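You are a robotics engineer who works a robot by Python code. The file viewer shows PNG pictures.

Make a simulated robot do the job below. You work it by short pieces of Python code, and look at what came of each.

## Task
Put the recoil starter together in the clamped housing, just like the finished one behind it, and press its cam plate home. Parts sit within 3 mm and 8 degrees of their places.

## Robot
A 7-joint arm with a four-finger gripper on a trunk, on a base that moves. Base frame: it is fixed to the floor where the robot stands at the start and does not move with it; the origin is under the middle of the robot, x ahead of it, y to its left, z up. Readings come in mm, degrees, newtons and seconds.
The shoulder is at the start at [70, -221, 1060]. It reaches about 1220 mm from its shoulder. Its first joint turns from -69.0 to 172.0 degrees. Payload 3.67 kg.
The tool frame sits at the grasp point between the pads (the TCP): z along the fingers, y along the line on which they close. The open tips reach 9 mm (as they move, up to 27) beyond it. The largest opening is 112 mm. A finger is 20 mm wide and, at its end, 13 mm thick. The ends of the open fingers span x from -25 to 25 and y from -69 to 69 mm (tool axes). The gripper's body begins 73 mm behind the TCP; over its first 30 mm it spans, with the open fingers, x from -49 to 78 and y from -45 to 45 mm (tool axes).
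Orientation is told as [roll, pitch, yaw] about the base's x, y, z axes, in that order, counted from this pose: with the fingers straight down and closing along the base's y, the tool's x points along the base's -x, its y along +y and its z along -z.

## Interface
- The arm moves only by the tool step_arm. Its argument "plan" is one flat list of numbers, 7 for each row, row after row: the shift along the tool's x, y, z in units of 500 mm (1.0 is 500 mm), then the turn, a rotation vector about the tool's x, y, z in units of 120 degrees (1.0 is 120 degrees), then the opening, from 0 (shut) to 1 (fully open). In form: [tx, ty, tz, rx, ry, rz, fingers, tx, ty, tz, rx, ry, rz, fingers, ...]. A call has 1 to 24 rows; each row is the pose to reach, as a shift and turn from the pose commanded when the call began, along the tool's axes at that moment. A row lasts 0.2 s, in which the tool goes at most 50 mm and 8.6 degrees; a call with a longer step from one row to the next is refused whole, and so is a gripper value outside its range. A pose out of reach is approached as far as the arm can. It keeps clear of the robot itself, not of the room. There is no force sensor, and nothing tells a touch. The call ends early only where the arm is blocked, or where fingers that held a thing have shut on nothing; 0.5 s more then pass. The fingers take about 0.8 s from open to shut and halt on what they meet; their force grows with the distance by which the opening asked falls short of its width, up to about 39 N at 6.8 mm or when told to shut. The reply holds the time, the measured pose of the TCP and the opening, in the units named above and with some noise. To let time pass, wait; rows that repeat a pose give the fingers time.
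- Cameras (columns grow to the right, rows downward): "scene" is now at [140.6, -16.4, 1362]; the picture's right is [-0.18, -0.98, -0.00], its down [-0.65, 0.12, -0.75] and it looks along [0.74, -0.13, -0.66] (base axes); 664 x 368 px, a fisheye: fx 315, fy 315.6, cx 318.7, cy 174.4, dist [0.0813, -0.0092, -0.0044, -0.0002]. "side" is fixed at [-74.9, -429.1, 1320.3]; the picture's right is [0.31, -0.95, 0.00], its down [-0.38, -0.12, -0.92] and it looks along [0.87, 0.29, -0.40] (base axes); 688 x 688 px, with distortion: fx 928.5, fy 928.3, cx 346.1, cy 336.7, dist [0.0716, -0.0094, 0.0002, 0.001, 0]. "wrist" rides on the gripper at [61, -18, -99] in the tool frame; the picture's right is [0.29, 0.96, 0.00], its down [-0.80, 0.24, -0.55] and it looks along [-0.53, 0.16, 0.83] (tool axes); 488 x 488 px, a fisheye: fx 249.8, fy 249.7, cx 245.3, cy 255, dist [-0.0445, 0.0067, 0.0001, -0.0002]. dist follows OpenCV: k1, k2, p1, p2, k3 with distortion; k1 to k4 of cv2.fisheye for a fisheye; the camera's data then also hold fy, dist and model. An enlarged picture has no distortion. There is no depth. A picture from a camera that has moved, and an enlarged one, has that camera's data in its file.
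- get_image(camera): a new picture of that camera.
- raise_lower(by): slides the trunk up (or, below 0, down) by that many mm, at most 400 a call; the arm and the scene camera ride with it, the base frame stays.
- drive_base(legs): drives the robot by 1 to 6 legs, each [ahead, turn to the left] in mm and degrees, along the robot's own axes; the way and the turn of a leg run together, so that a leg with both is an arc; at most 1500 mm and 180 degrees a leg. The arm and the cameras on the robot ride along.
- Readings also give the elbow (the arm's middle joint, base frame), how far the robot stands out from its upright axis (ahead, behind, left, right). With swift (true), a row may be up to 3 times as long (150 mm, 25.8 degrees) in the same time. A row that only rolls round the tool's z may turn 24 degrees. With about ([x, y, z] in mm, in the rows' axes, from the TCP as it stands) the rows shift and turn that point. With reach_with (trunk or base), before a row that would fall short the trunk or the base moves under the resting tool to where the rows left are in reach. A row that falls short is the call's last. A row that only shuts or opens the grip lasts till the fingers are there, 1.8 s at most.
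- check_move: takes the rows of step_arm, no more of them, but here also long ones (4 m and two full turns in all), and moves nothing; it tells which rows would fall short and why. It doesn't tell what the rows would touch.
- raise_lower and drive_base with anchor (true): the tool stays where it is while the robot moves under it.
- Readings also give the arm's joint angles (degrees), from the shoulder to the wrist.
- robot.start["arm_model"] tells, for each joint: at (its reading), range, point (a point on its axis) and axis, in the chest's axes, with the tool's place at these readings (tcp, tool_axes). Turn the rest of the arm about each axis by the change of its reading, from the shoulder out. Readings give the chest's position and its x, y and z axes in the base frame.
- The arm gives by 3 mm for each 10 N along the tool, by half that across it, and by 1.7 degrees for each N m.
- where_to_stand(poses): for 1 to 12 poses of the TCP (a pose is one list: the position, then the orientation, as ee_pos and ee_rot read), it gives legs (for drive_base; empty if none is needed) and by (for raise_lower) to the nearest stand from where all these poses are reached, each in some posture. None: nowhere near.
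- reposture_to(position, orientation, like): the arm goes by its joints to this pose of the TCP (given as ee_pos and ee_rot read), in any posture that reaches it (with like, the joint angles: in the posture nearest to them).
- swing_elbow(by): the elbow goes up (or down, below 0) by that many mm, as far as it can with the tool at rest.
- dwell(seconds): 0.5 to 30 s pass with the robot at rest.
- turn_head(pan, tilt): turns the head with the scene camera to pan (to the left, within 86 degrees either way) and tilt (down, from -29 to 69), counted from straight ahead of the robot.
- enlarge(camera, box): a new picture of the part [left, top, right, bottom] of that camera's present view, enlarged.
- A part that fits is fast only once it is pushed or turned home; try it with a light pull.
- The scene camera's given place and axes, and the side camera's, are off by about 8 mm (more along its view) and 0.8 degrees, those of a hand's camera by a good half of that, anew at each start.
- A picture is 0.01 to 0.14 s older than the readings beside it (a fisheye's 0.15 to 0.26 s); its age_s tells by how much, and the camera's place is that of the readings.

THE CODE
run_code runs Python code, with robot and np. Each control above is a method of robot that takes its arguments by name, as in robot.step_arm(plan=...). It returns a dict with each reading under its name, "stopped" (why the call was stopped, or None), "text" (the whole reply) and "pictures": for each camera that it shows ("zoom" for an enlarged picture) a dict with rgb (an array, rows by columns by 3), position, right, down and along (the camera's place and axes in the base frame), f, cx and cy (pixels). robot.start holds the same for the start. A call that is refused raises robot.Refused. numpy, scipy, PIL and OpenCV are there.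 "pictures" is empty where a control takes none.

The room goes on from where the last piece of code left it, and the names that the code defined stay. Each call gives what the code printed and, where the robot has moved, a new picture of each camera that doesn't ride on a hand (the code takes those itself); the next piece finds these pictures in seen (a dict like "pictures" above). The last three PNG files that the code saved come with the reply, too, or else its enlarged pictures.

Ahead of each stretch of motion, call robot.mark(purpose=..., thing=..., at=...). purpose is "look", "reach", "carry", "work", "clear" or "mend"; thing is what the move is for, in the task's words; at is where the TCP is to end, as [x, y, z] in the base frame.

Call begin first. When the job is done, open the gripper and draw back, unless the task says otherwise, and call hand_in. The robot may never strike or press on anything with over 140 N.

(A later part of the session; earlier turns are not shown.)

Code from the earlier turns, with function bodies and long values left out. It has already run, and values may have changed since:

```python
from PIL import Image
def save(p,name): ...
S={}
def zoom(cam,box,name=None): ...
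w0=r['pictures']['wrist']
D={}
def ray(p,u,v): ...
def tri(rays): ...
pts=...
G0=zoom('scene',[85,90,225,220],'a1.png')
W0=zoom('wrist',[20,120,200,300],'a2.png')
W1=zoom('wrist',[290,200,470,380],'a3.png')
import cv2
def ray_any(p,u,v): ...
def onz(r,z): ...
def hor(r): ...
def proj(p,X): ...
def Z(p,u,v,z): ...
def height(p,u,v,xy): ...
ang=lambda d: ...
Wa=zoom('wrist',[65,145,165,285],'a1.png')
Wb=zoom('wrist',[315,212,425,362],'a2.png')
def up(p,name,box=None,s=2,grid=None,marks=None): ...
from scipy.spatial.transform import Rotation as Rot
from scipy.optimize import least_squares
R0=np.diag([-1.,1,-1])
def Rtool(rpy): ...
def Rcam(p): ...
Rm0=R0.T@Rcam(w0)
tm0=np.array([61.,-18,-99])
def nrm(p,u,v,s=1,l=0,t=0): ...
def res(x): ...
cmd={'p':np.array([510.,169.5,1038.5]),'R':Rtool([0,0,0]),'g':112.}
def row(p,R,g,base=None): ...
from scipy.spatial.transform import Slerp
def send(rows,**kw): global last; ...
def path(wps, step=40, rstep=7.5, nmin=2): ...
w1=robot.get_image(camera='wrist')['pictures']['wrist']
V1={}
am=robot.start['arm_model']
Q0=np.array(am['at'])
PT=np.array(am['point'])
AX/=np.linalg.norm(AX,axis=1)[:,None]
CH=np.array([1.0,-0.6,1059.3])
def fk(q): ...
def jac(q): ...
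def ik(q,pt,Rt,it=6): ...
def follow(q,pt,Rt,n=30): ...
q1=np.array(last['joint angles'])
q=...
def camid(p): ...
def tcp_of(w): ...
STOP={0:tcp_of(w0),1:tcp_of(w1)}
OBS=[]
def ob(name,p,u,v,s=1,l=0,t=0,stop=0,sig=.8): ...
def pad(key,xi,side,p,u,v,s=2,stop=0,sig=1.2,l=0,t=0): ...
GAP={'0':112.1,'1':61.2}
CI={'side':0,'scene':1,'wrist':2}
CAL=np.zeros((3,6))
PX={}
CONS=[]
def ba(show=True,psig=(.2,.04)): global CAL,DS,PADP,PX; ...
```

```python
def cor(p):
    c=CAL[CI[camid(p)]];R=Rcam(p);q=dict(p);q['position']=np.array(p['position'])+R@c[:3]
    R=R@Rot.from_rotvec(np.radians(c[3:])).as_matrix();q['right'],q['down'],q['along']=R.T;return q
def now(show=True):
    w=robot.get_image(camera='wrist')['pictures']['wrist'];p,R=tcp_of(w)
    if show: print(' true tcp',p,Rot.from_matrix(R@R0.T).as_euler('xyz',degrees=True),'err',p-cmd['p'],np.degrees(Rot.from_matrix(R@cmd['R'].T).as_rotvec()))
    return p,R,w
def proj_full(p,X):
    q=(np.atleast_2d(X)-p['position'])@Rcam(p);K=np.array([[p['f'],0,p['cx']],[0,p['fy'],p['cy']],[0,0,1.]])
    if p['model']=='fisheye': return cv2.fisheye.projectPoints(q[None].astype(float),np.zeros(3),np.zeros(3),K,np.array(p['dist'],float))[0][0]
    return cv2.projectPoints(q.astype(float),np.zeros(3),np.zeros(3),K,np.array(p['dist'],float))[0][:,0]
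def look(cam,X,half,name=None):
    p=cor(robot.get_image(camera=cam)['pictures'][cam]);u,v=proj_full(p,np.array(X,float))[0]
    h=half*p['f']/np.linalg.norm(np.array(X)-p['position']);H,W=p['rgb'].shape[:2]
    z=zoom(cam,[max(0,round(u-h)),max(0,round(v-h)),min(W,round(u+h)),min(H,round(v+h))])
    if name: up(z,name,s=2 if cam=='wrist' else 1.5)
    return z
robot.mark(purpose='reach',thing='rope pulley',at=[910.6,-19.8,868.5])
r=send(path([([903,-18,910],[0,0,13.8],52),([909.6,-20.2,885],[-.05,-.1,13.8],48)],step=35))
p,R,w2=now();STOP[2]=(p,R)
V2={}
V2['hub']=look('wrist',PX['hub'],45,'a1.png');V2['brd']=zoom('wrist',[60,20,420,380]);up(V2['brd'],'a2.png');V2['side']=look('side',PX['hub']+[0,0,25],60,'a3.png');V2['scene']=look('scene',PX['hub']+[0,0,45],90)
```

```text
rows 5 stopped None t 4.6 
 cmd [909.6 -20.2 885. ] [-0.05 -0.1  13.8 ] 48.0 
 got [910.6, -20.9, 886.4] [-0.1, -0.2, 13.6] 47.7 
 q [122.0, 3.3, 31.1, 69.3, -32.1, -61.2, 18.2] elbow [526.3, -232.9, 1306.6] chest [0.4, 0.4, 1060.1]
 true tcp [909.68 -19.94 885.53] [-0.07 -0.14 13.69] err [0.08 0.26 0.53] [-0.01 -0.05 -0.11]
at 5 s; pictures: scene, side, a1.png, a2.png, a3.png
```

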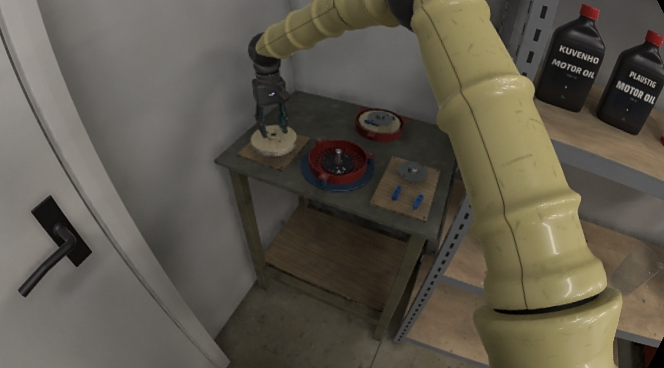

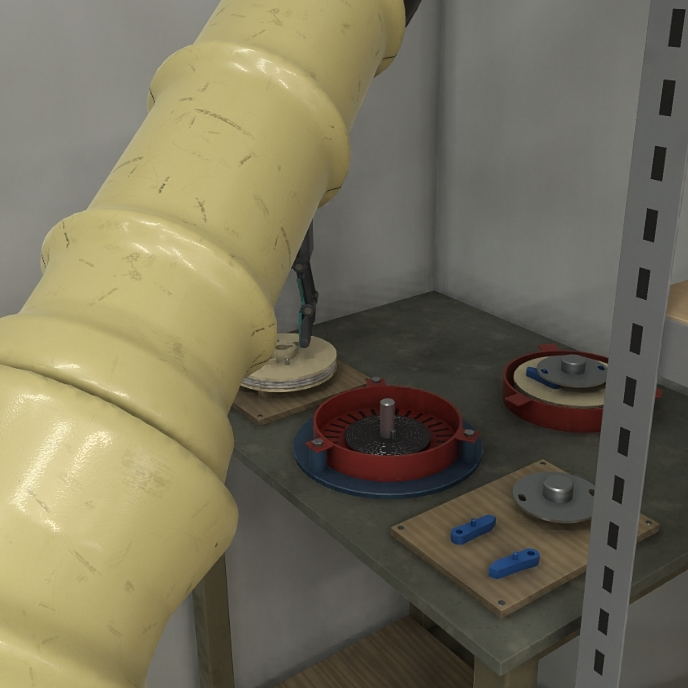

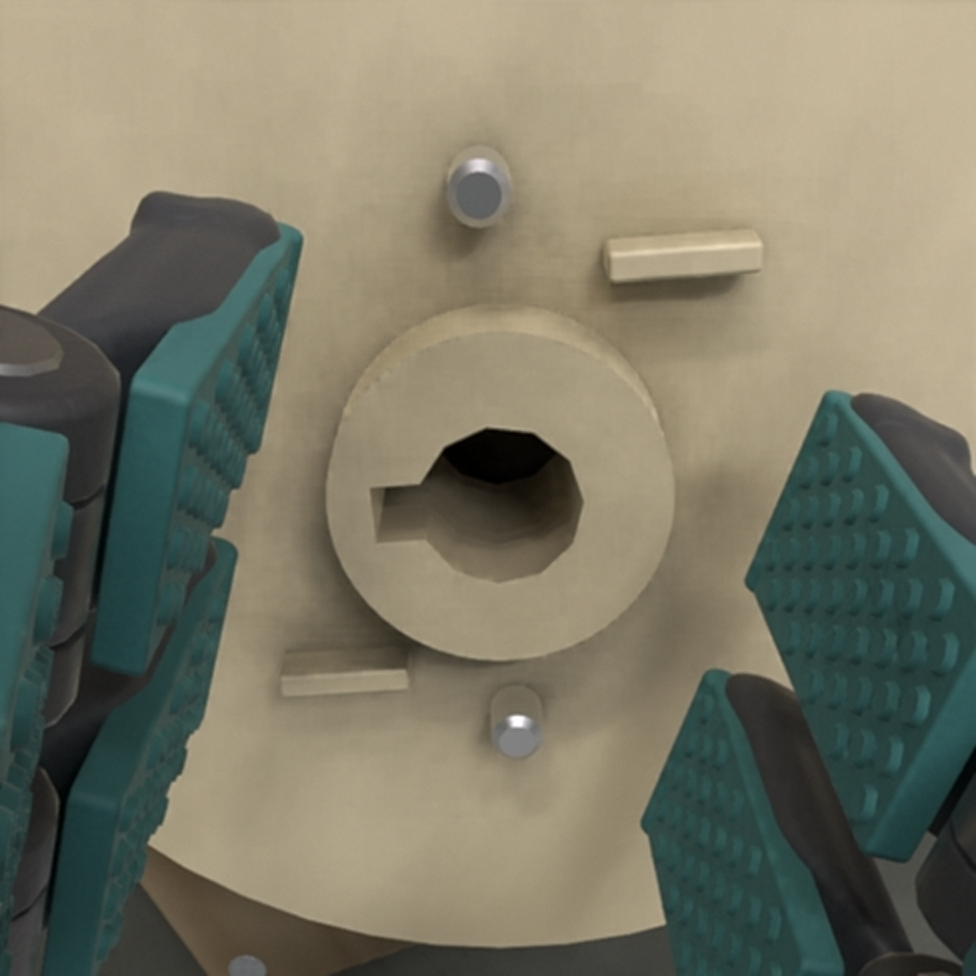

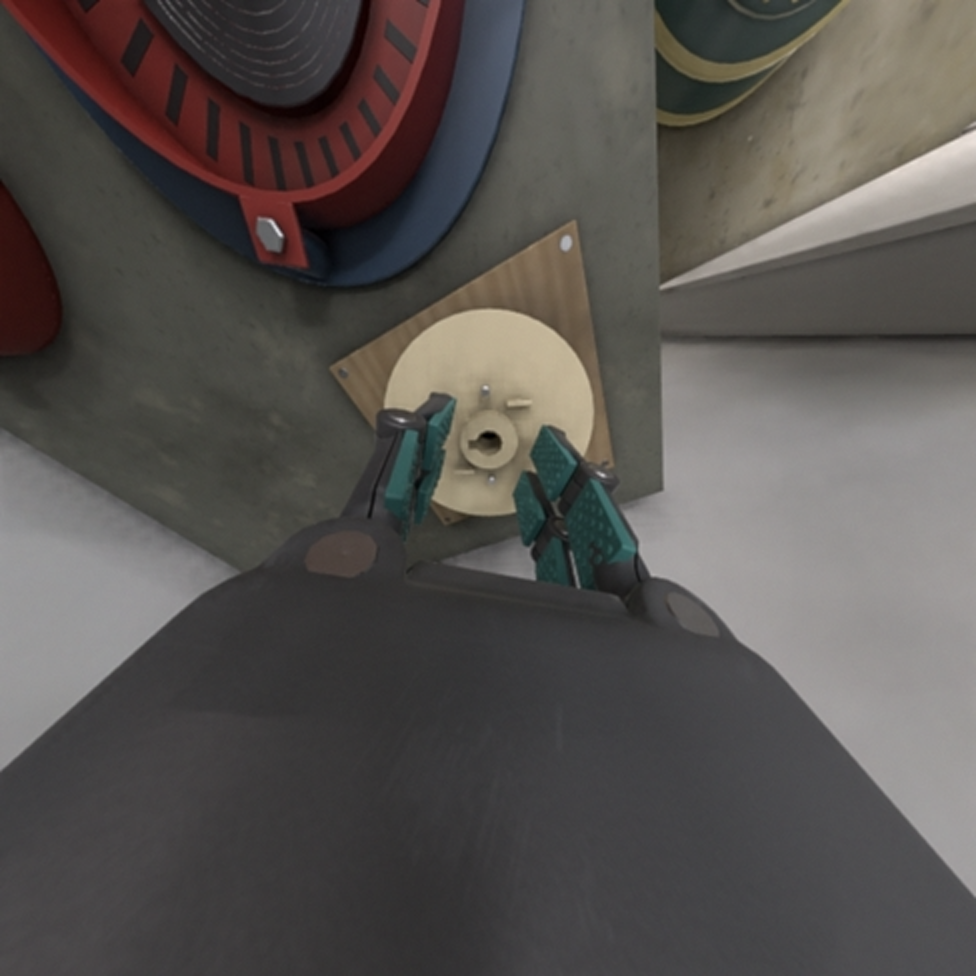

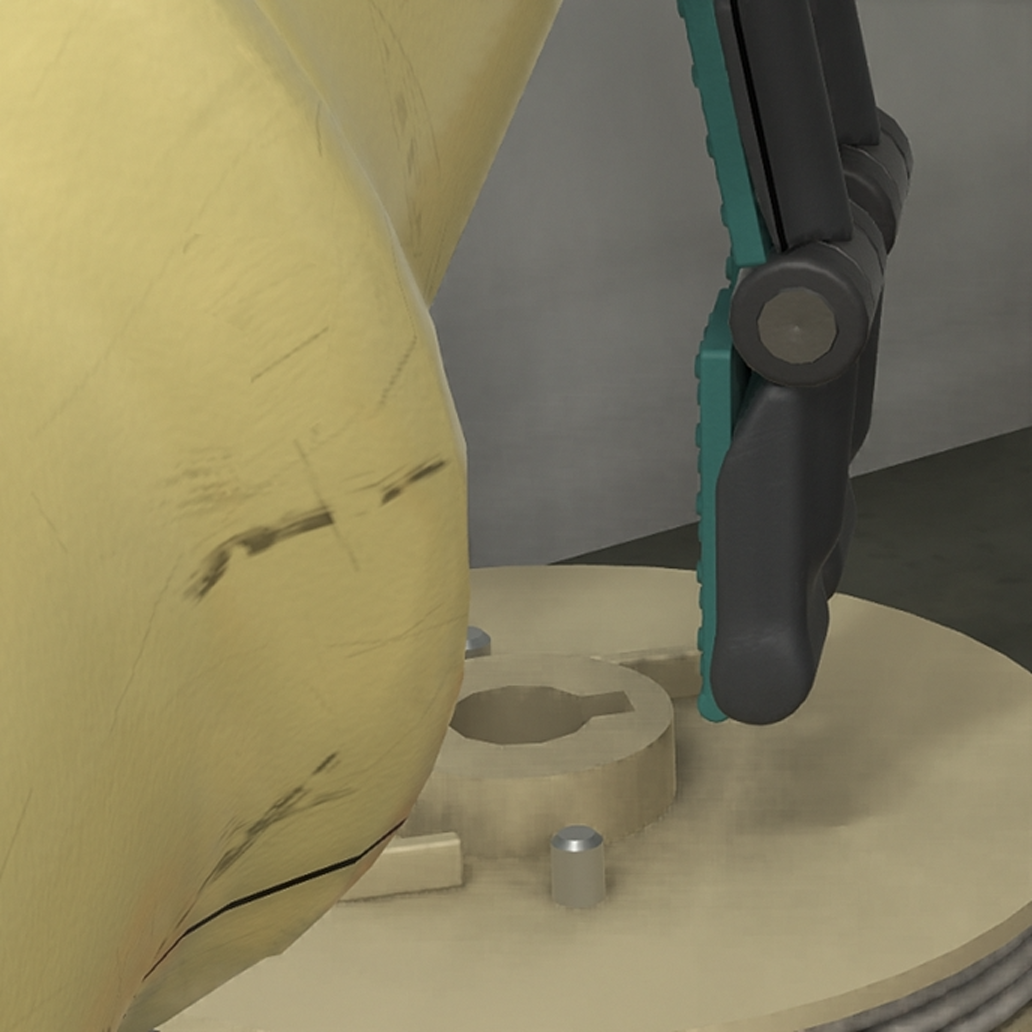

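```python
ob('pin_near',V2['hub'],478,195,2,stop=2);ob('pin_far',V2['hub'],516,741,2,stop=2);ob('pscrew3',V2['hub'],247,966,2,stop=2,sig=1.5)
ob('pscrew3',V1['brd'],576,909,2,stop=1,sig=.5);ob('pscrew3',V1['pads'],224,648,2,stop=1,sig=.5)
ob('bolt2',V2['brd'],269,235,2,stop=2,sig=.5);ob('pscrew',V2['brd'],566,243,2,stop=2,sig=.4);ob('pscrew2',V2['brd'],343,373,2,stop=2,sig=.4)
for n,a,b,c in [('kw1',(371,488),(325,548),(463,268)),('kw2',(376,543),(339,613),(450,244))]:
    ob(n,V2['hub'],*a,2,stop=2);ob(n,V1['hub'],*b,2,stop=1);ob(n,D['hub'],*c,sig=2)
GAP['2']=47.8
pad('2',0,-1,V2['hub'],303,235,stop=2,sig=2);pad('2',2,-1,V2['hub'],237,549,stop=2,sig=2)
for xi,uv in enumerate([(828,393),(745,582),(707,672),(641,823)]): pad('2',xi,1,V2['hub'],*uv,stop=2,sig=2)
pad('2',0,-1,V2['side'],701,718,1.5,stop=2,sig=2.5)
ba()
k=(PX['kw1']+PX['kw2'])/2-PX['hub'];print('keyway',ang(k),np.linalg.norm(k[:2]),np.linalg.norm(PX['kw1']-PX['kw2']),'pins',ang(PX['pin_far']-PX['pin_near']),np.linalg.norm(PX['pin_far']-PX['pin_near']))
p=cor(D['hub']);zh=PX['hub'][2];npt=Z(p,333,346,zh);print('face',height(p,335,436,npt),height(p,398,481,PX['pin_near']))
p=cor(D['post']);pc=PX['post'];zb=height(p,336,526,pc);print('spring z',zb)
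kk=[Z(p,*uv,zb) for uv in [(368,563),(403,583),(441,567)]]
zk=height(p,404,487,kk[1]); print('key top',zk); d=Z(p,405,469,zk)-pc; print(d,np.linalg.norm(d[:2]),ang(d),[ (ang(k-pc).round(1),np.linalg.norm((k-pc)[:2]).round(1)) for k in kk])
```

```text
rms 0.6418297414667943
[[-4.53  0.21  6.7   0.14  0.2   0.73]
 [ 1.76  2.77 -9.97  0.19 -0.07 -0.28]
 [-0.7   4.87  4.    0.2   0.09  0.4 ]] 
 [[2.07 1.96 1.87 0.1  0.1  0.07]
 [1.2  0.95 1.11 0.06 0.07 0.08]
 [0.17 0.34 0.54 0.11 0.06 0.06]] 
wrist mount [ 54.79 -16.86 -98.37] hw 9.899080971350413 {'0': array([56.56,  9.01]), '1': array([31.  , 24.21]), '2': array([24.22, 25.83])} {0: array([ 0.08,  0.08,  0.09, -0.04, -0.03,  0.07]), 1: array([-1.41, -0.17, -0.8 ,  0.04,  0.07, -0.02]), 2: array([ 0.49,  0.07,  0.37, -0.  , -0.02, -0.  ])}
Ahole [ 634.1  -299.36  817.81] [0.84 0.77 0.83]
Apeg [ 647.63 -309.66  824.27] [1.07 0.79 0.95]
Bhole [ 621.18 -365.26  818.  ] [0.88 0.9  0.84]
Bpeg [ 609.39 -353.22  824.38] [1.06 0.91 0.95]
Tb+ [ 26.95  27.93 -77.63] [0.36 0.2  0.58]
Tb- [ 27.08 -28.21 -77.68] [0.41 0.2  0.6 ]
Tk0+ [ 26.45  68.62 -40.25] [0.4  0.38 0.64]
Tk0- [ 26.59 -68.91 -40.61] [0.36 0.31 0.62]
Tk1+ [ 26.66  43.31 -24.34] [0.29 0.22 0.6 ]
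Tk1- [ 26.69 -43.78 -24.49] [0.32 0.22 0.62]
bolt1 [ 717.23 -134.08  838.34] [0.6  0.47 0.7 ]
bolt2 [ 876.68 -151.17  838.34] [0.5  0.36 0.69]
bolt3 [ 782.59 -279.54  838.37] [0.75 0.6  0.71]
hub [908.51 -20.05 849.24] [0.47 0.24 0.7 ]
knob [ 709.23 -378.25  839.89] [1.21 0.84 0.94]
kw1 [913.56 -32.52 849.2 ] [0.48 0.23 0.73]
kw2 [918.61 -29.19 849.27] [0.49 0.23 0.74]
pin_far [933.36  -3.27 847.29] [0.5  0.25 0.69]
pin_near [883.63 -36.7  847.27] [0.43 0.22 0.69]
post [ 792.19 -188.2   856.45] [0.52 0.44 0.68]
pscrew [802.71 -33.13 809.14] [0.44 0.28 0.67]
pscrew2 [ 928.81 -124.63  809.23] [0.59 0.34 0.71]
pscrew3 [1017.92   -6.16  805.46] [4.56 0.84 5.5 ]
rknob [ 964.46 -368.19  854.45] [1.9  0.68 1.13]
rpeg1 [ 950.15 -337.13  842.48] [1.83 0.64 1.13]
rpeg2 [ 977.36 -399.98  843.24] [1.99 0.75 1.17]
s1 [ 636.47 -244.05  809.2 ] [0.59 0.68 0.69]
s2 [ 791.   -356.5   809.27] [0.83 0.71 0.72]
s3 [ 714.05 -462.2   809.2 ] [1.01 1.02 0.72]
s4 [ 559.44 -349.8   809.19] [0.74 0.98 0.72]
keyway -54.959591203036126 13.193581679058353 6.046572402718232 pins 33.90190743001603 59.92093525818582
face 839.3532615577901 839.2981054113272
spring z 814.8778350582081
key top 824.5508197896695
[ -4.96  -7.78 -31.9 ] 9.22422053370221 -122.51003945424237 [(np.float64(-140.2), np.float64(7.2)), (np.float64(-133.5), np.float64(11.8)), (np.float64(-111.7), np.float64(11.9))]
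at 5 s; pictures: none, as the robot has not moved
```

```python
print(V2['scene']['position'])
def rel(d=(0,0,0),yaw=0,g=None,about=None):
    Rz=Rot.from_euler('z',yaw,degrees=True).as_matrix();p=cmd['p'].copy()
    if about is not None: p=p+np.array(about)-Rz@np.array(about)
    return (p+np.array(d,float),Rz@cmd['R'],cmd['g'] if g is None else g)
r=send([rel([-1.5,-.2,-7],.1),rel([-1.66,-.2,-14],.2),rel([-1.66,-.2,-18.3],.2),rel([-1.66,-.2,-18.3],.2,g=26)])
p,R,w3=now();STOP[3]=(p,R)
V3={}
V3['hub']=look('wrist',PX['hub'],45,'a1.png');V3['brd']=zoom('wrist',[85,50,385,350]);up(V3['brd'],'a2.png');V3['side']=look('side',PX['hub']+[0,0,15],60,'a3.png');V3['scene']=look('scene',PX['hub']+[0,0,45],90)
print(V3['scene']['position'])
```

```text
[ 140.7  -16.4 1362.6]
rows 4 stopped None t 6.0 
 cmd [907.94 -20.4  866.7 ] [-0.05 -0.1  14.  ] 26 
 got [908.7, -20.8, 868.3] [0.0, -0.3, 14.0] 33.6 
 q [121.1, 3.3, 30.7, 69.8, -32.3, -59.8, 17.9] elbow [532.5, -232.2, 1301.3] chest [0.4, 0.3, 1060.1]
 true tcp [908.02 -21.   866.73] [-0.08 -0.15 14.17] err [ 0.08 -0.6   0.03] [-0.02 -0.05  0.17]
[ 140.7  -16.5 1362.6]
at 6 s; pictures: scene, side, a1.png, a2.png, a3.png
```

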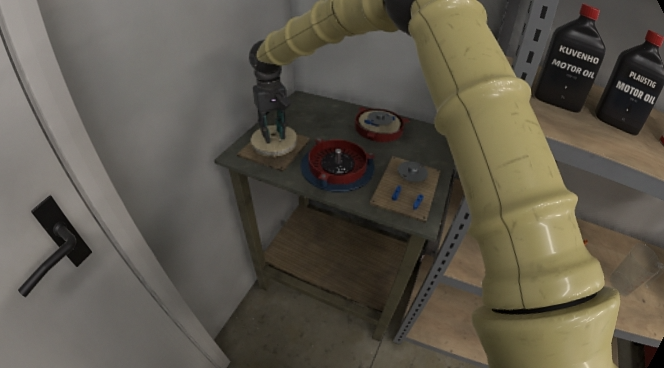

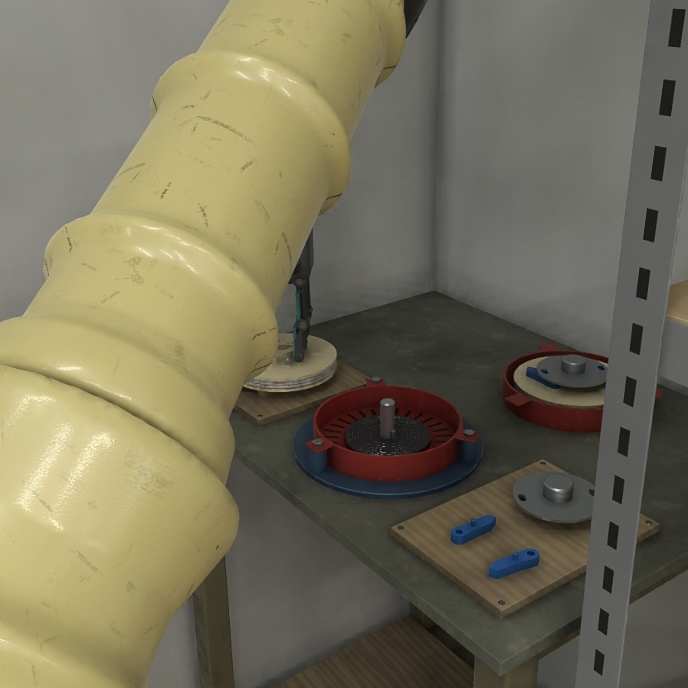

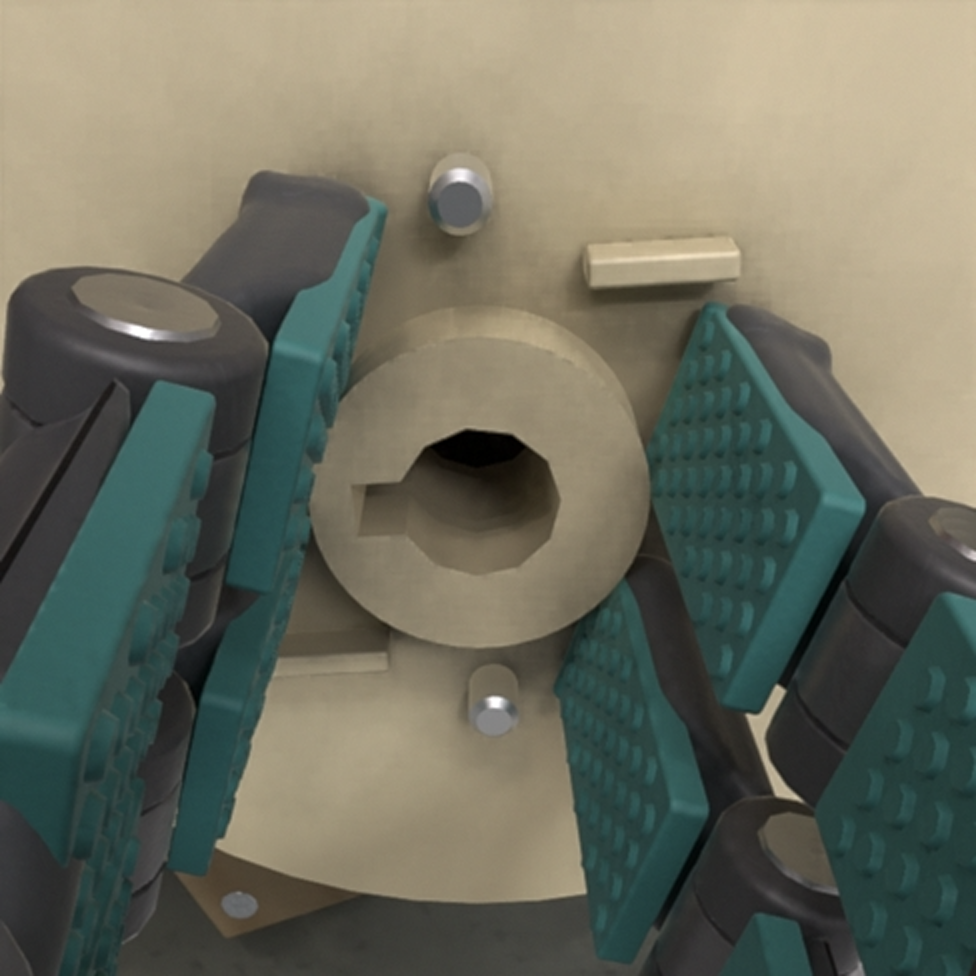

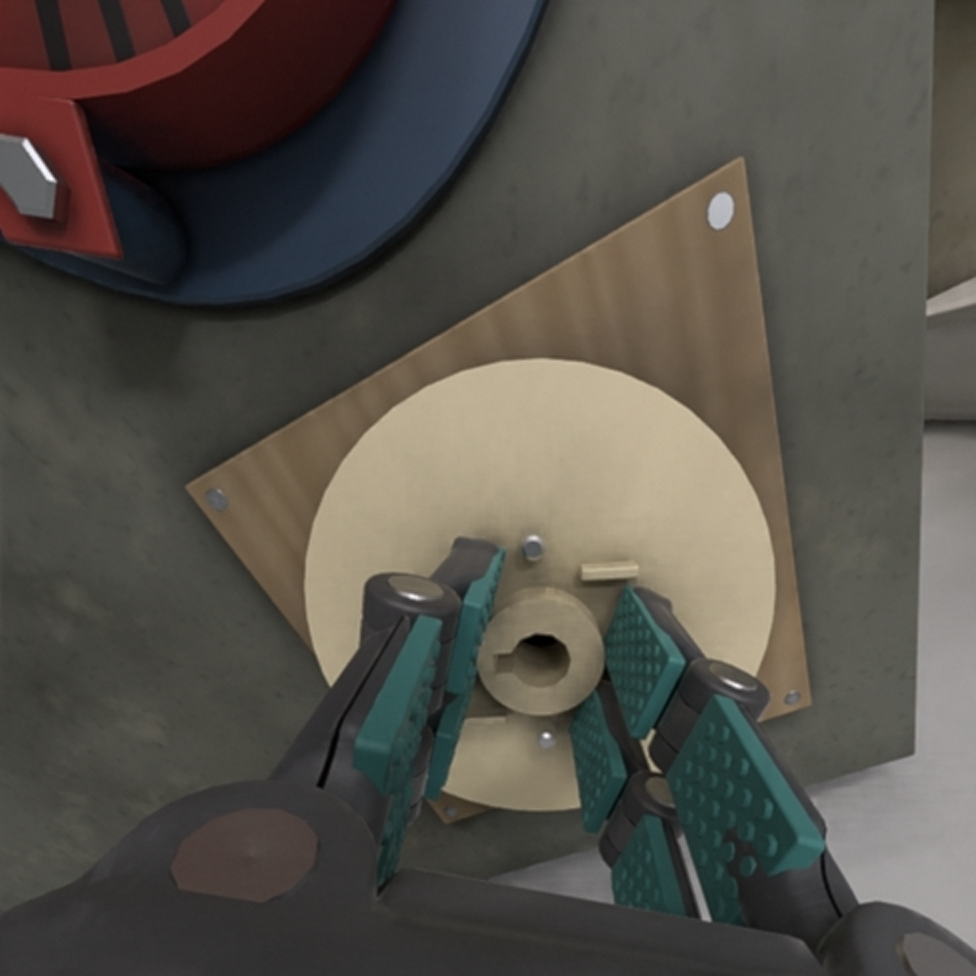

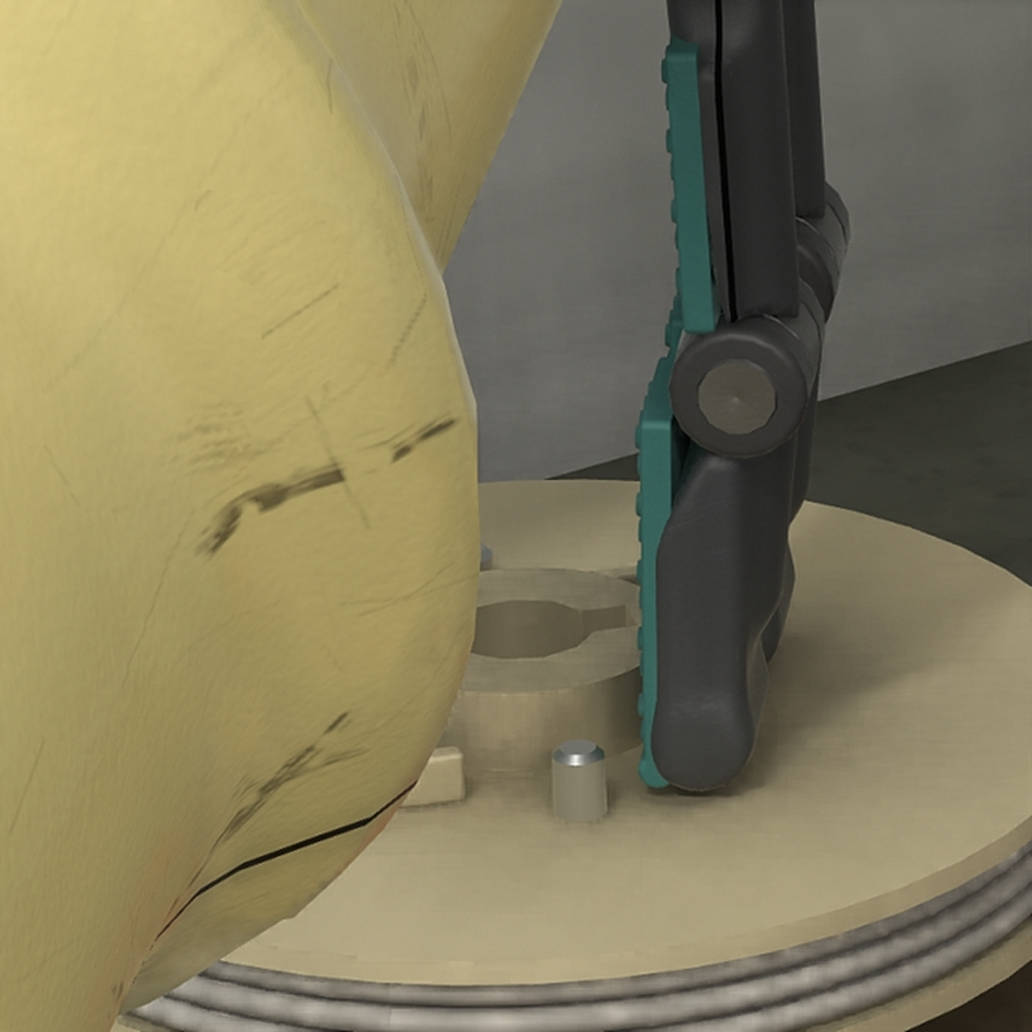

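```python
ob('pscrew',V3['brd'],720,210,2,stop=3,sig=.5);ob('pscrew2',V3['brd'],217,499,2,stop=3,sig=.4);ob('pscrew3',V3['hub'],239,904,2,stop=3,sig=.8);ob('pscrew4',V3['brd'],793,697,2,stop=3,sig=.4);ob('pscrew4',S['pul'],56,419)
CONS.append(lambda X:[(X[a][2]-X['pscrew'][2])/.1 for a in['pscrew3','pscrew4']])
ba(False,psig=(.5,.04))
for k in ['hub','post','pin_near','pin_far']: print(k,PX[k])
S['key']=look('scene',PX['post']-[0,0,28],38,'a1.png')
def keybox(a,r0=7.5,r1=11.8,w=2.3):
    e=np.array([np.cos(np.radians(a)),np.sin(np.radians(a)),0]);n=np.array([-e[1],e[0],0])
    return np.array([PX['post']+e*r+n*s*w+[0,0,dz] for r in(r0,r1) for s in(-1,1) for dz in(-41.6,-31.9)])
up(S['key'],'a1.png',s=1.5,marks=proj(cor(S['key']),np.r_[keybox(-123),[PX['post']]]))
up(D['post'],'a2.png',s=1.5,marks=proj(cor(D['post']),np.r_[keybox(-123),[PX['post']]]))
# the pulley in the tool frame
def toolray(p,u,v,s=2,l=0,t=0):
    c=CAL[2];d=Rm0@Rot.from_rotvec(np.radians(c[3:])).apply(np.r_[nrm(p,u,v,s,l,t),1]);return tm0+Rm0@c[:3],d/np.linalg.norm(d)
for zt in [19.5,20,20.5]:
    a=onz(toolray(V3['hub'],461,204),zt);b=onz(toolray(V3['hub'],494,720),zt);print(zt,a,b,(a+b)/2,np.linalg.norm(a-b),ang(a-b))
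k1=onz(toolray(V3['hub'],352,485),18);k2=onz(toolray(V3['hub'],358,537),18);print(k1,k2,ang((k1+k2)/2-(a+b)/2))
```

```text
rms 0.6221369595862234
[[ -4.31  -0.23   5.89   0.08   0.21   0.76]
 [  1.     2.01 -10.25   0.1    0.01  -0.27]
 [ -0.66   4.94   3.95   0.23   0.07   0.45]] 
 [[2.11 1.94 2.22 0.1  0.11 0.07]
 [1.3  1.13 1.4  0.07 0.08 0.07]
 [0.18 0.34 0.54 0.1  0.07 0.07]] 
wrist mount [ 54.78 -16.82 -98.46] hw 9.905808095124272 {'0': array([56.58,  9.01]), '1': array([31.  , 24.14]), '2': array([24.24, 25.9 ])} {0: array([ 0.26,  0.22,  0.1 , -0.03, -0.02,  0.05]), 1: array([-1.77, -0.57, -1.39,  0.03,  0.06, -0.02]), 2: array([ 0.12, -0.38,  0.1 ,  0.  , -0.01, -0.  ]), 3: array([ 0.59,  0.78,  0.78,  0.  , -0.01, -0.  ])}
  outlier Tb+ scene 0 [-0.73 -2.59]
hub [908.15 -20.51 848.69]
post [ 791.79 -188.66  855.99]
pin_near [883.25 -37.13 846.72]
pin_far [933.03  -3.73 846.75]
19.5 [ 28.77 -10.33  19.5 ] [-26.78   9.56  19.5 ] [ 1.   -0.39 19.5 ] 58.996602806258196 -19.69744520964001
20 [ 28.66 -10.3   20.  ] [-27.12   9.67  20.  ] [ 0.77 -0.32 20.  ] 59.24667992653649 -19.697445209640012
20.5 [ 28.55 -10.27  20.5 ] [-27.47   9.78  20.5 ] [ 0.54 -0.25 20.5 ] 59.496757046814785 -19.69744520964001
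[ -0.99 -13.61  18.  ] [ -6.72 -11.63  18.  ] -109.55661271142239
at 6 s; pictures: a1.png, a2.png
```

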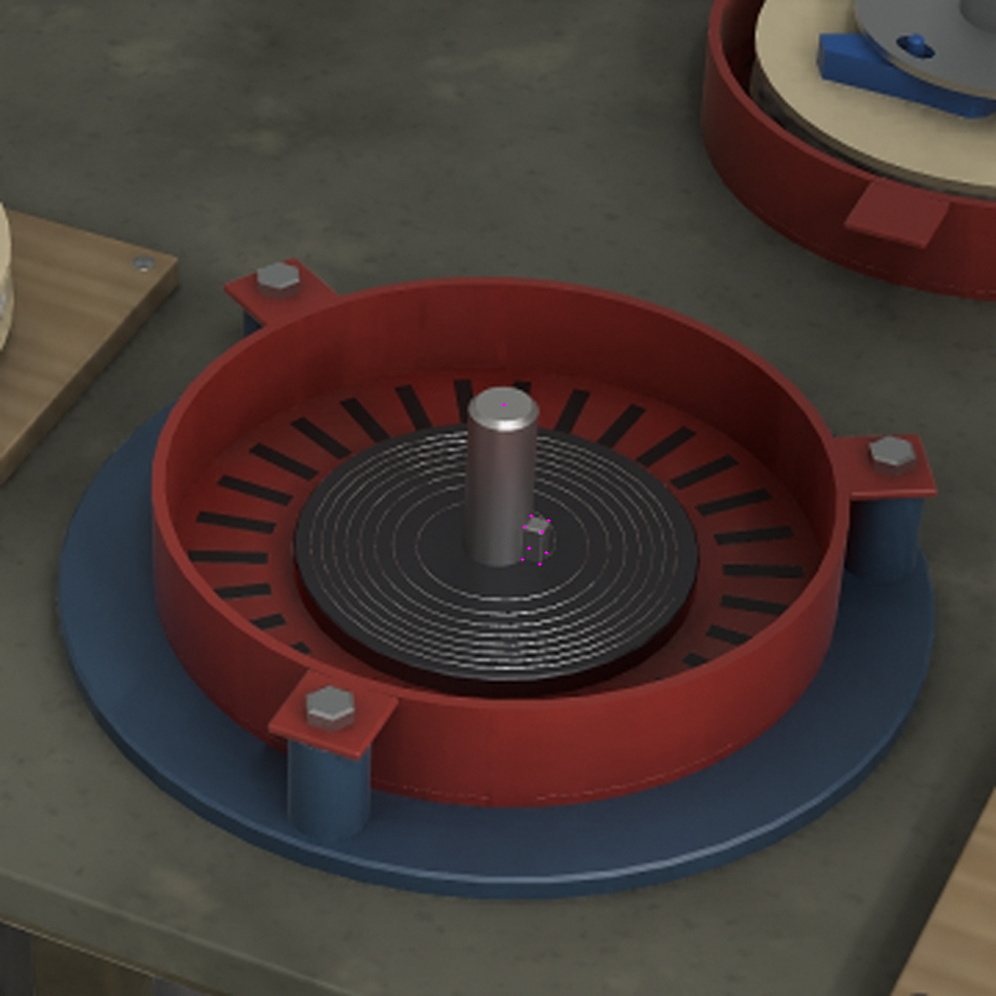

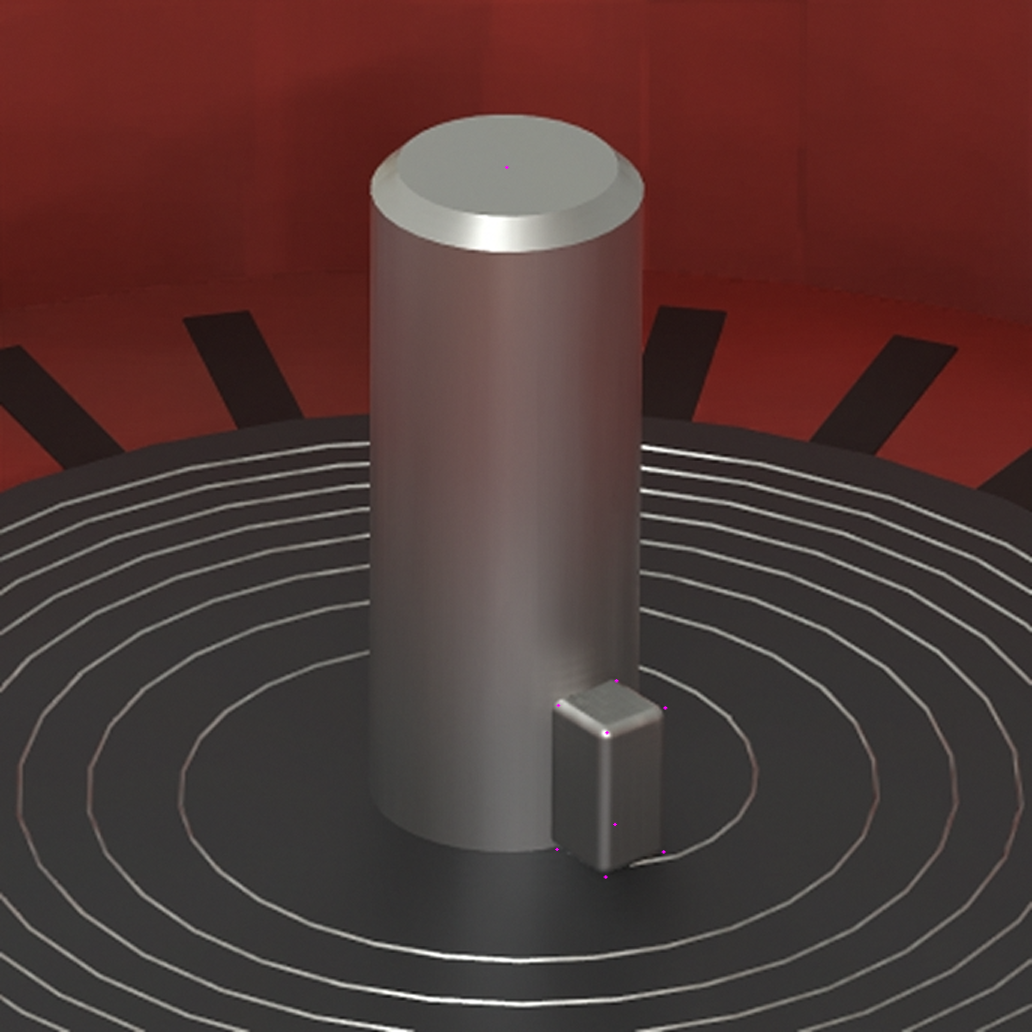

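```python
robot.mark(purpose='carry',thing='rope pulley',at=[791.8,-188.7,861.5])
g=26
wp=[([907.9,-20.4,895],[0,0,14],g),([885,-55,925],[0,0,-2],g),([806,-168,926],[0,0,-48],g),([791.6,-188.7,910],[0,0,-53.3],g)]
rows=path(wp,step=30,rstep=7)
for p_,R_,g_ in rows: print(p_,end=' ')
r=send(rows)
p,R,w4=now();STOP[4]=(p,R)
V4={}
V4['hub']=look('wrist',p-[0,0,18],45);V4['all']=zoom('wrist',[85,50,385,350]);up(w4,'a1.png');V4['side']=look('side',PX['post']+[0,0,15],80,'a3.png');V4['scene']=look('scene',PX['post']+[0,0,25],90,'a2.png')
```

```text
[907.94 -20.4  875.99] [907.89 -20.42 895.74] [900.99 -30.9  913.53] [888.33 -50.05 924.24] [877.41 -66.14 925.23] [866.44 -82.02 925.49] [855.11 -98.22 925.7 ] [ 843.4  -114.83  925.84] [ 831.3  -131.97  925.93] [ 818.78 -149.75  925.98] [ 805.81 -168.27  925.99] [ 795.57 -182.99  915.45] [ 791.6 -188.7  910. ] rows 13 stopped None t 9.1 
 cmd [ 791.6 -188.7  910. ] [  0.    0.  -53.3] 26.0 
 got [791.8, -189.6, 911.1] [-0.1, -0.1, -53.2] 33.6 
 q [140.1, 7.5, 11.3, 95.6, -18.1, -47.0, 69.7] elbow [428.5, -282.6, 1430.7] chest [0.5, 0.2, 1059.8]
 true tcp [ 792.17 -187.48  910.05] [ -0.04  -0.06 -53.19] err [0.57 1.22 0.05] [-0.08 -0.    0.11]
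at 9 s; pictures: scene, side, a1.png, a3.png, a2.png
```

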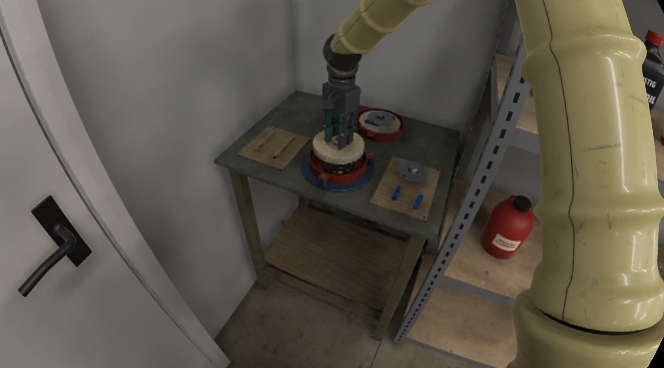

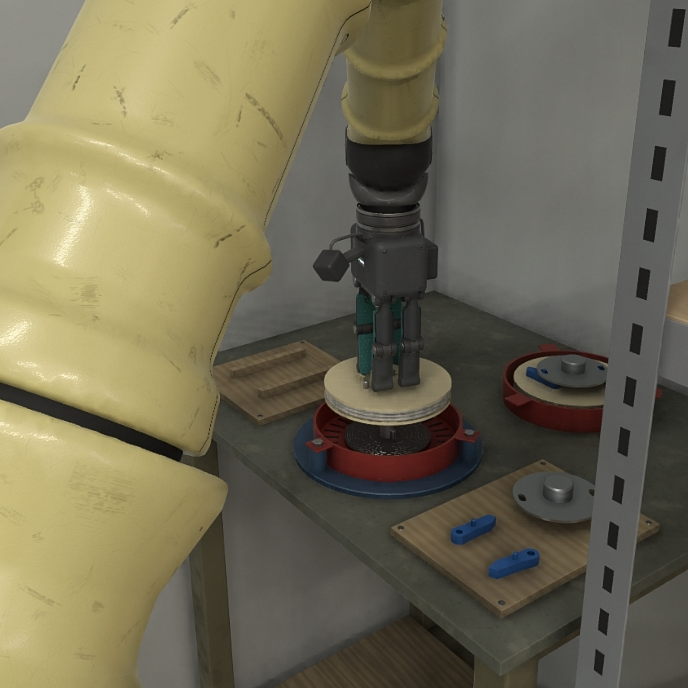

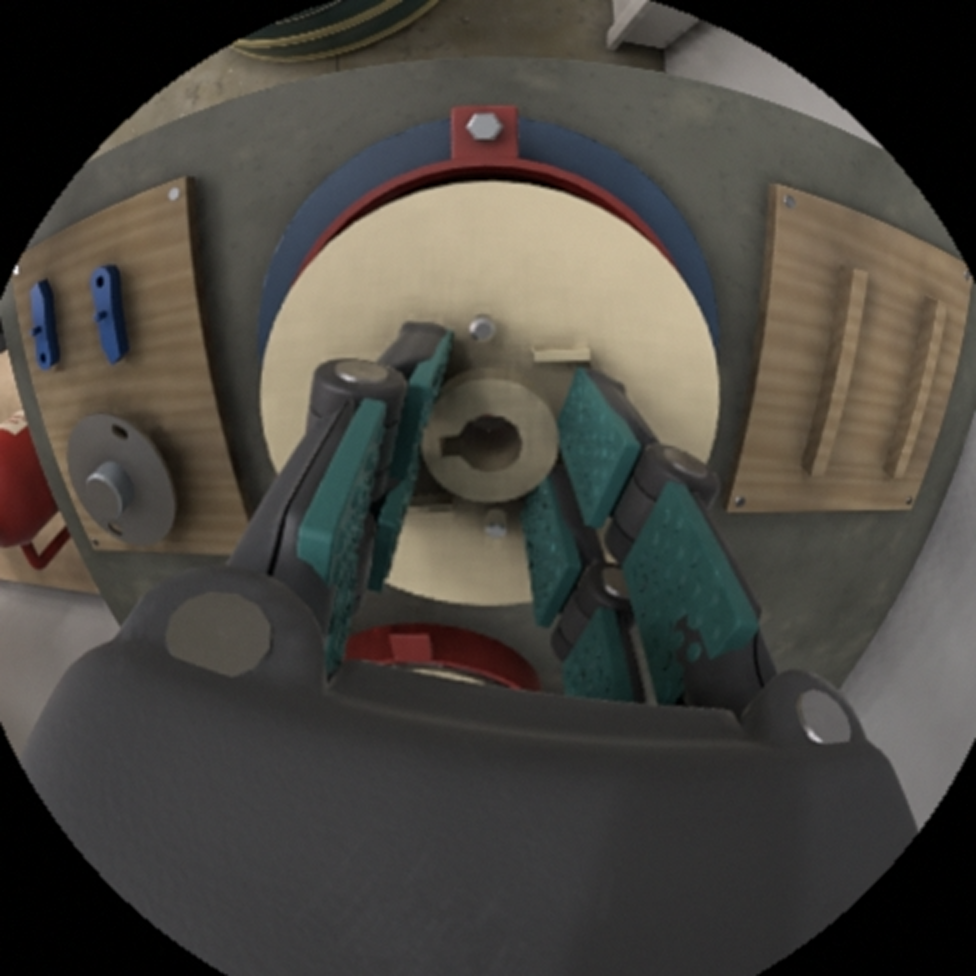

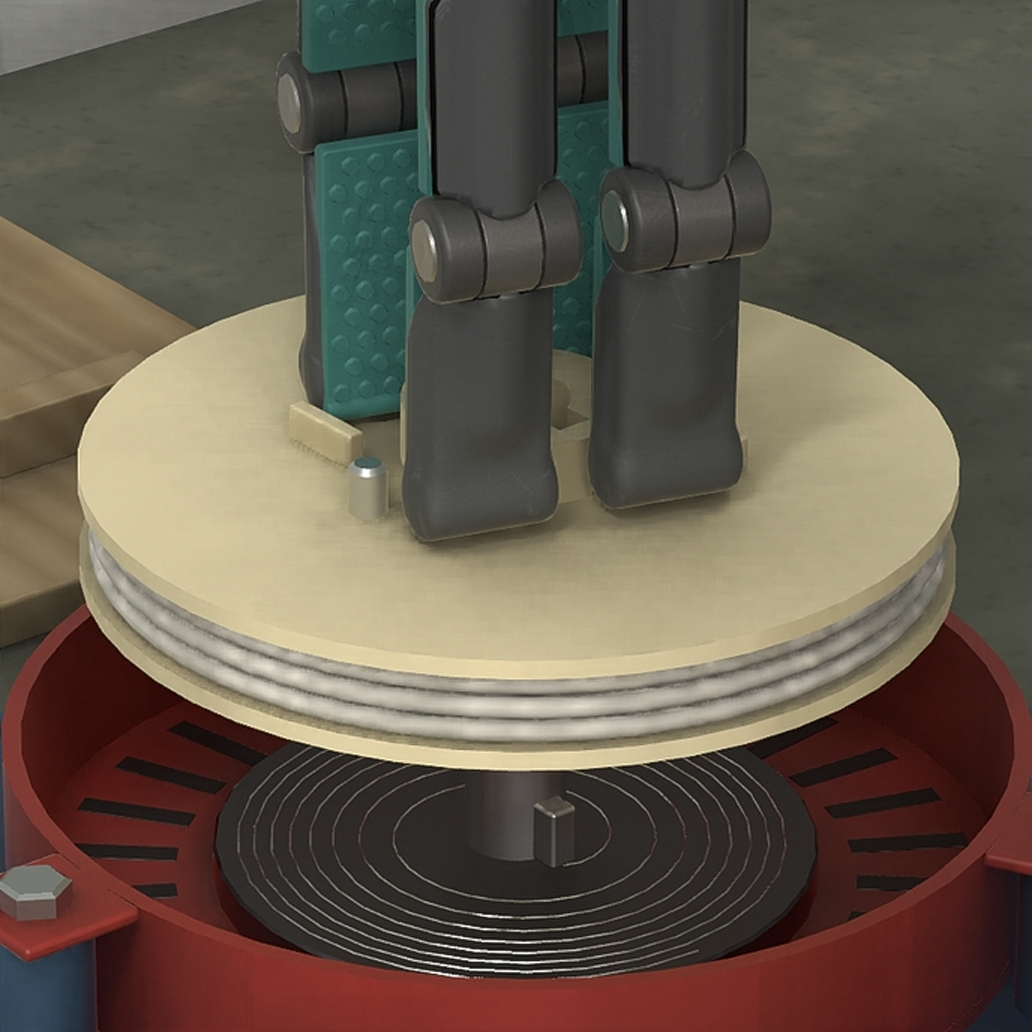

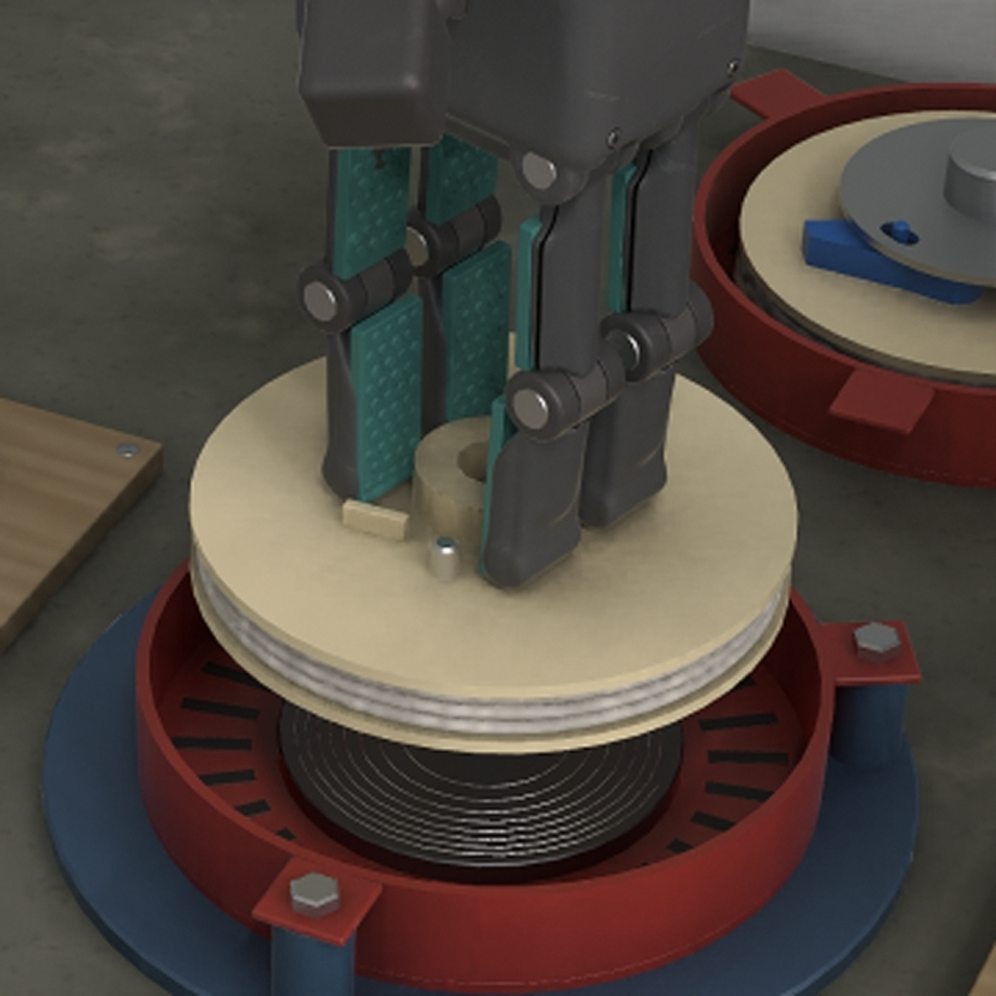

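```python
def cor(p,stop=None):
    cid=camid(p);c=CAL[CI[cid]];R=Rcam(p);q=dict(p);pos=np.array(p['position'],float)
    if stop is not None and cid=='wrist' and stop in DS:
        tp,_=STOP[stop];SR=Rot.from_rotvec(np.radians(DS[stop][3:])).as_matrix();pos=tp+DS[stop][:3]+SR@(pos-tp);R=SR@R
    q['position']=pos+R@c[:3]
    R=R@Rot.from_rotvec(np.radians(c[3:])).as_matrix();q['right'],q['down'],q['along']=R.T;return q
def ortho(pc,C,half,N):
    # top view: base x up, base y to the left
    g=(np.arange(N)-(N-1)/2)*2*half/N;U,V=np.meshgrid(g,g)
    X=np.c_[C[0]-V.ravel(),C[1]-U.ravel(),np.full(N*N,C[2])];uv=proj(pc,X).astype(np.float32)
    return cv2.remap(np.asarray(pc['rgb']).astype(np.uint8),uv[:,0].reshape(N,N),uv[:,1].reshape(N,N),cv2.INTER_CUBIC)
def oxy(C,half,N,u,v): return np.array([C[0]-(v-(N-1)/2)*2*half/N,C[1]-(u-(N-1)/2)*2*half/N,C[2]])
from scipy import ndimage as ndi
def fitcircle(im,c,r,win,angs=None):
    f=cv2.GaussianBlur(im.astype(np.float32),(0,0),1.2);c=np.array(c,float)
    angs=np.radians(np.arange(0,360,4) if angs is None else angs)
    for w_ in (win,win*.5,max(3,win*.25)):
        t=np.arange(-w_,w_+.01,.25);P=[]
        for a in angs:
            e=np.array([np.cos(a),np.sin(a)]);q=c+np.outer(r+t,e)
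            v=np.stack([ndi.map_coordinates(f[...,k],[q[:,1],q[:,0]],order=1) for k in range(3)],1)
            gq=ndi.gaussian_filter1d(np.linalg.norm(np.gradient(v,axis=0),axis=1),3);P.append(q[gq.argmax()])
        P=np.array(P);s=least_squares(lambda x:np.linalg.norm(P-x[:2],axis=1)-x[2],[*c,r],loss='cauchy',f_scale=1);c,r=s.x[:2],s.x[2]
    return c,r,np.median(np.abs(s.fun))
def screws(names,stop,cam='wrist',name='a1.png',pics=None):
    tiles=[];found=[]
    for n in names:
        z=pics[n] if pics else look(cam,PX[n],16);pc=cor(z);im=ortho(pc,PX[n],10,240)
        f=cv2.GaussianBlur(im.astype(np.float32),(0,0),1.5);k=(f[...,0]-f[...,2])/(f.sum(2)+1)
        m=k<(np.median(k[105:135,105:135])+np.percentile(k,70))/2;lab,_=ndi.label(m);m=ndi.binary_fill_holes(lab==lab[120,120])
        v,u=ndi.center_of_mass(m);rad=np.sqrt(m.sum()/np.pi)
        X=oxy(PX[n],10,240,u,v);uv=proj(pc,X)[0];dist=np.linalg.norm(X-pc['position']);zc=(X-pc['position'])@pc['along']
        found.append((n,z,uv,.1/zc*z['f']*dist/zc));print(n,'offset',X-PX[n],'r',round(rad/12,2))
        im=im.copy();cv2.circle(im,(int(u*16),int(v*16)),int(rad*16),(0,255,0),1,cv2.LINE_AA,4);tiles.append(im)
    Image.fromarray(np.hstack(tiles)).save(name);return found
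F4=screws(['s1','s3','s4','pscrew','pscrew2','pscrew3','bolt1'],4)
V4['A']=look('wrist',PX['Apeg'],36);V4['B']=look('wrist',PX['Bpeg'],36);V4['cam']=look('wrist',PX['knob']-[0,0,12],50)
Image.fromarray(np.hstack([V4['A']['rgb'],V4['B']['rgb'],V4['cam']['rgb']])).save('a2.png');up(V4['hub'],'a3.png')
```

```text
s1 offset [-0.52  1.22  0.  ] r 3.15
s3 offset [-0.92  1.87  0.  ] r 3.23
s4 offset [-0.6   1.37  0.  ] r 3.37
pscrew offset [-0.35  1.39  0.  ] r 3.15
pscrew2 offset [-0.5  1.2  0. ] r 3.15
pscrew3 offset [-0.5   1.19  0.  ] r 3.19
bolt1 offset [0.1  1.11 0.  ] r 5.36
at 9 s; pictures: a1.png, a2.png, a3.png
```

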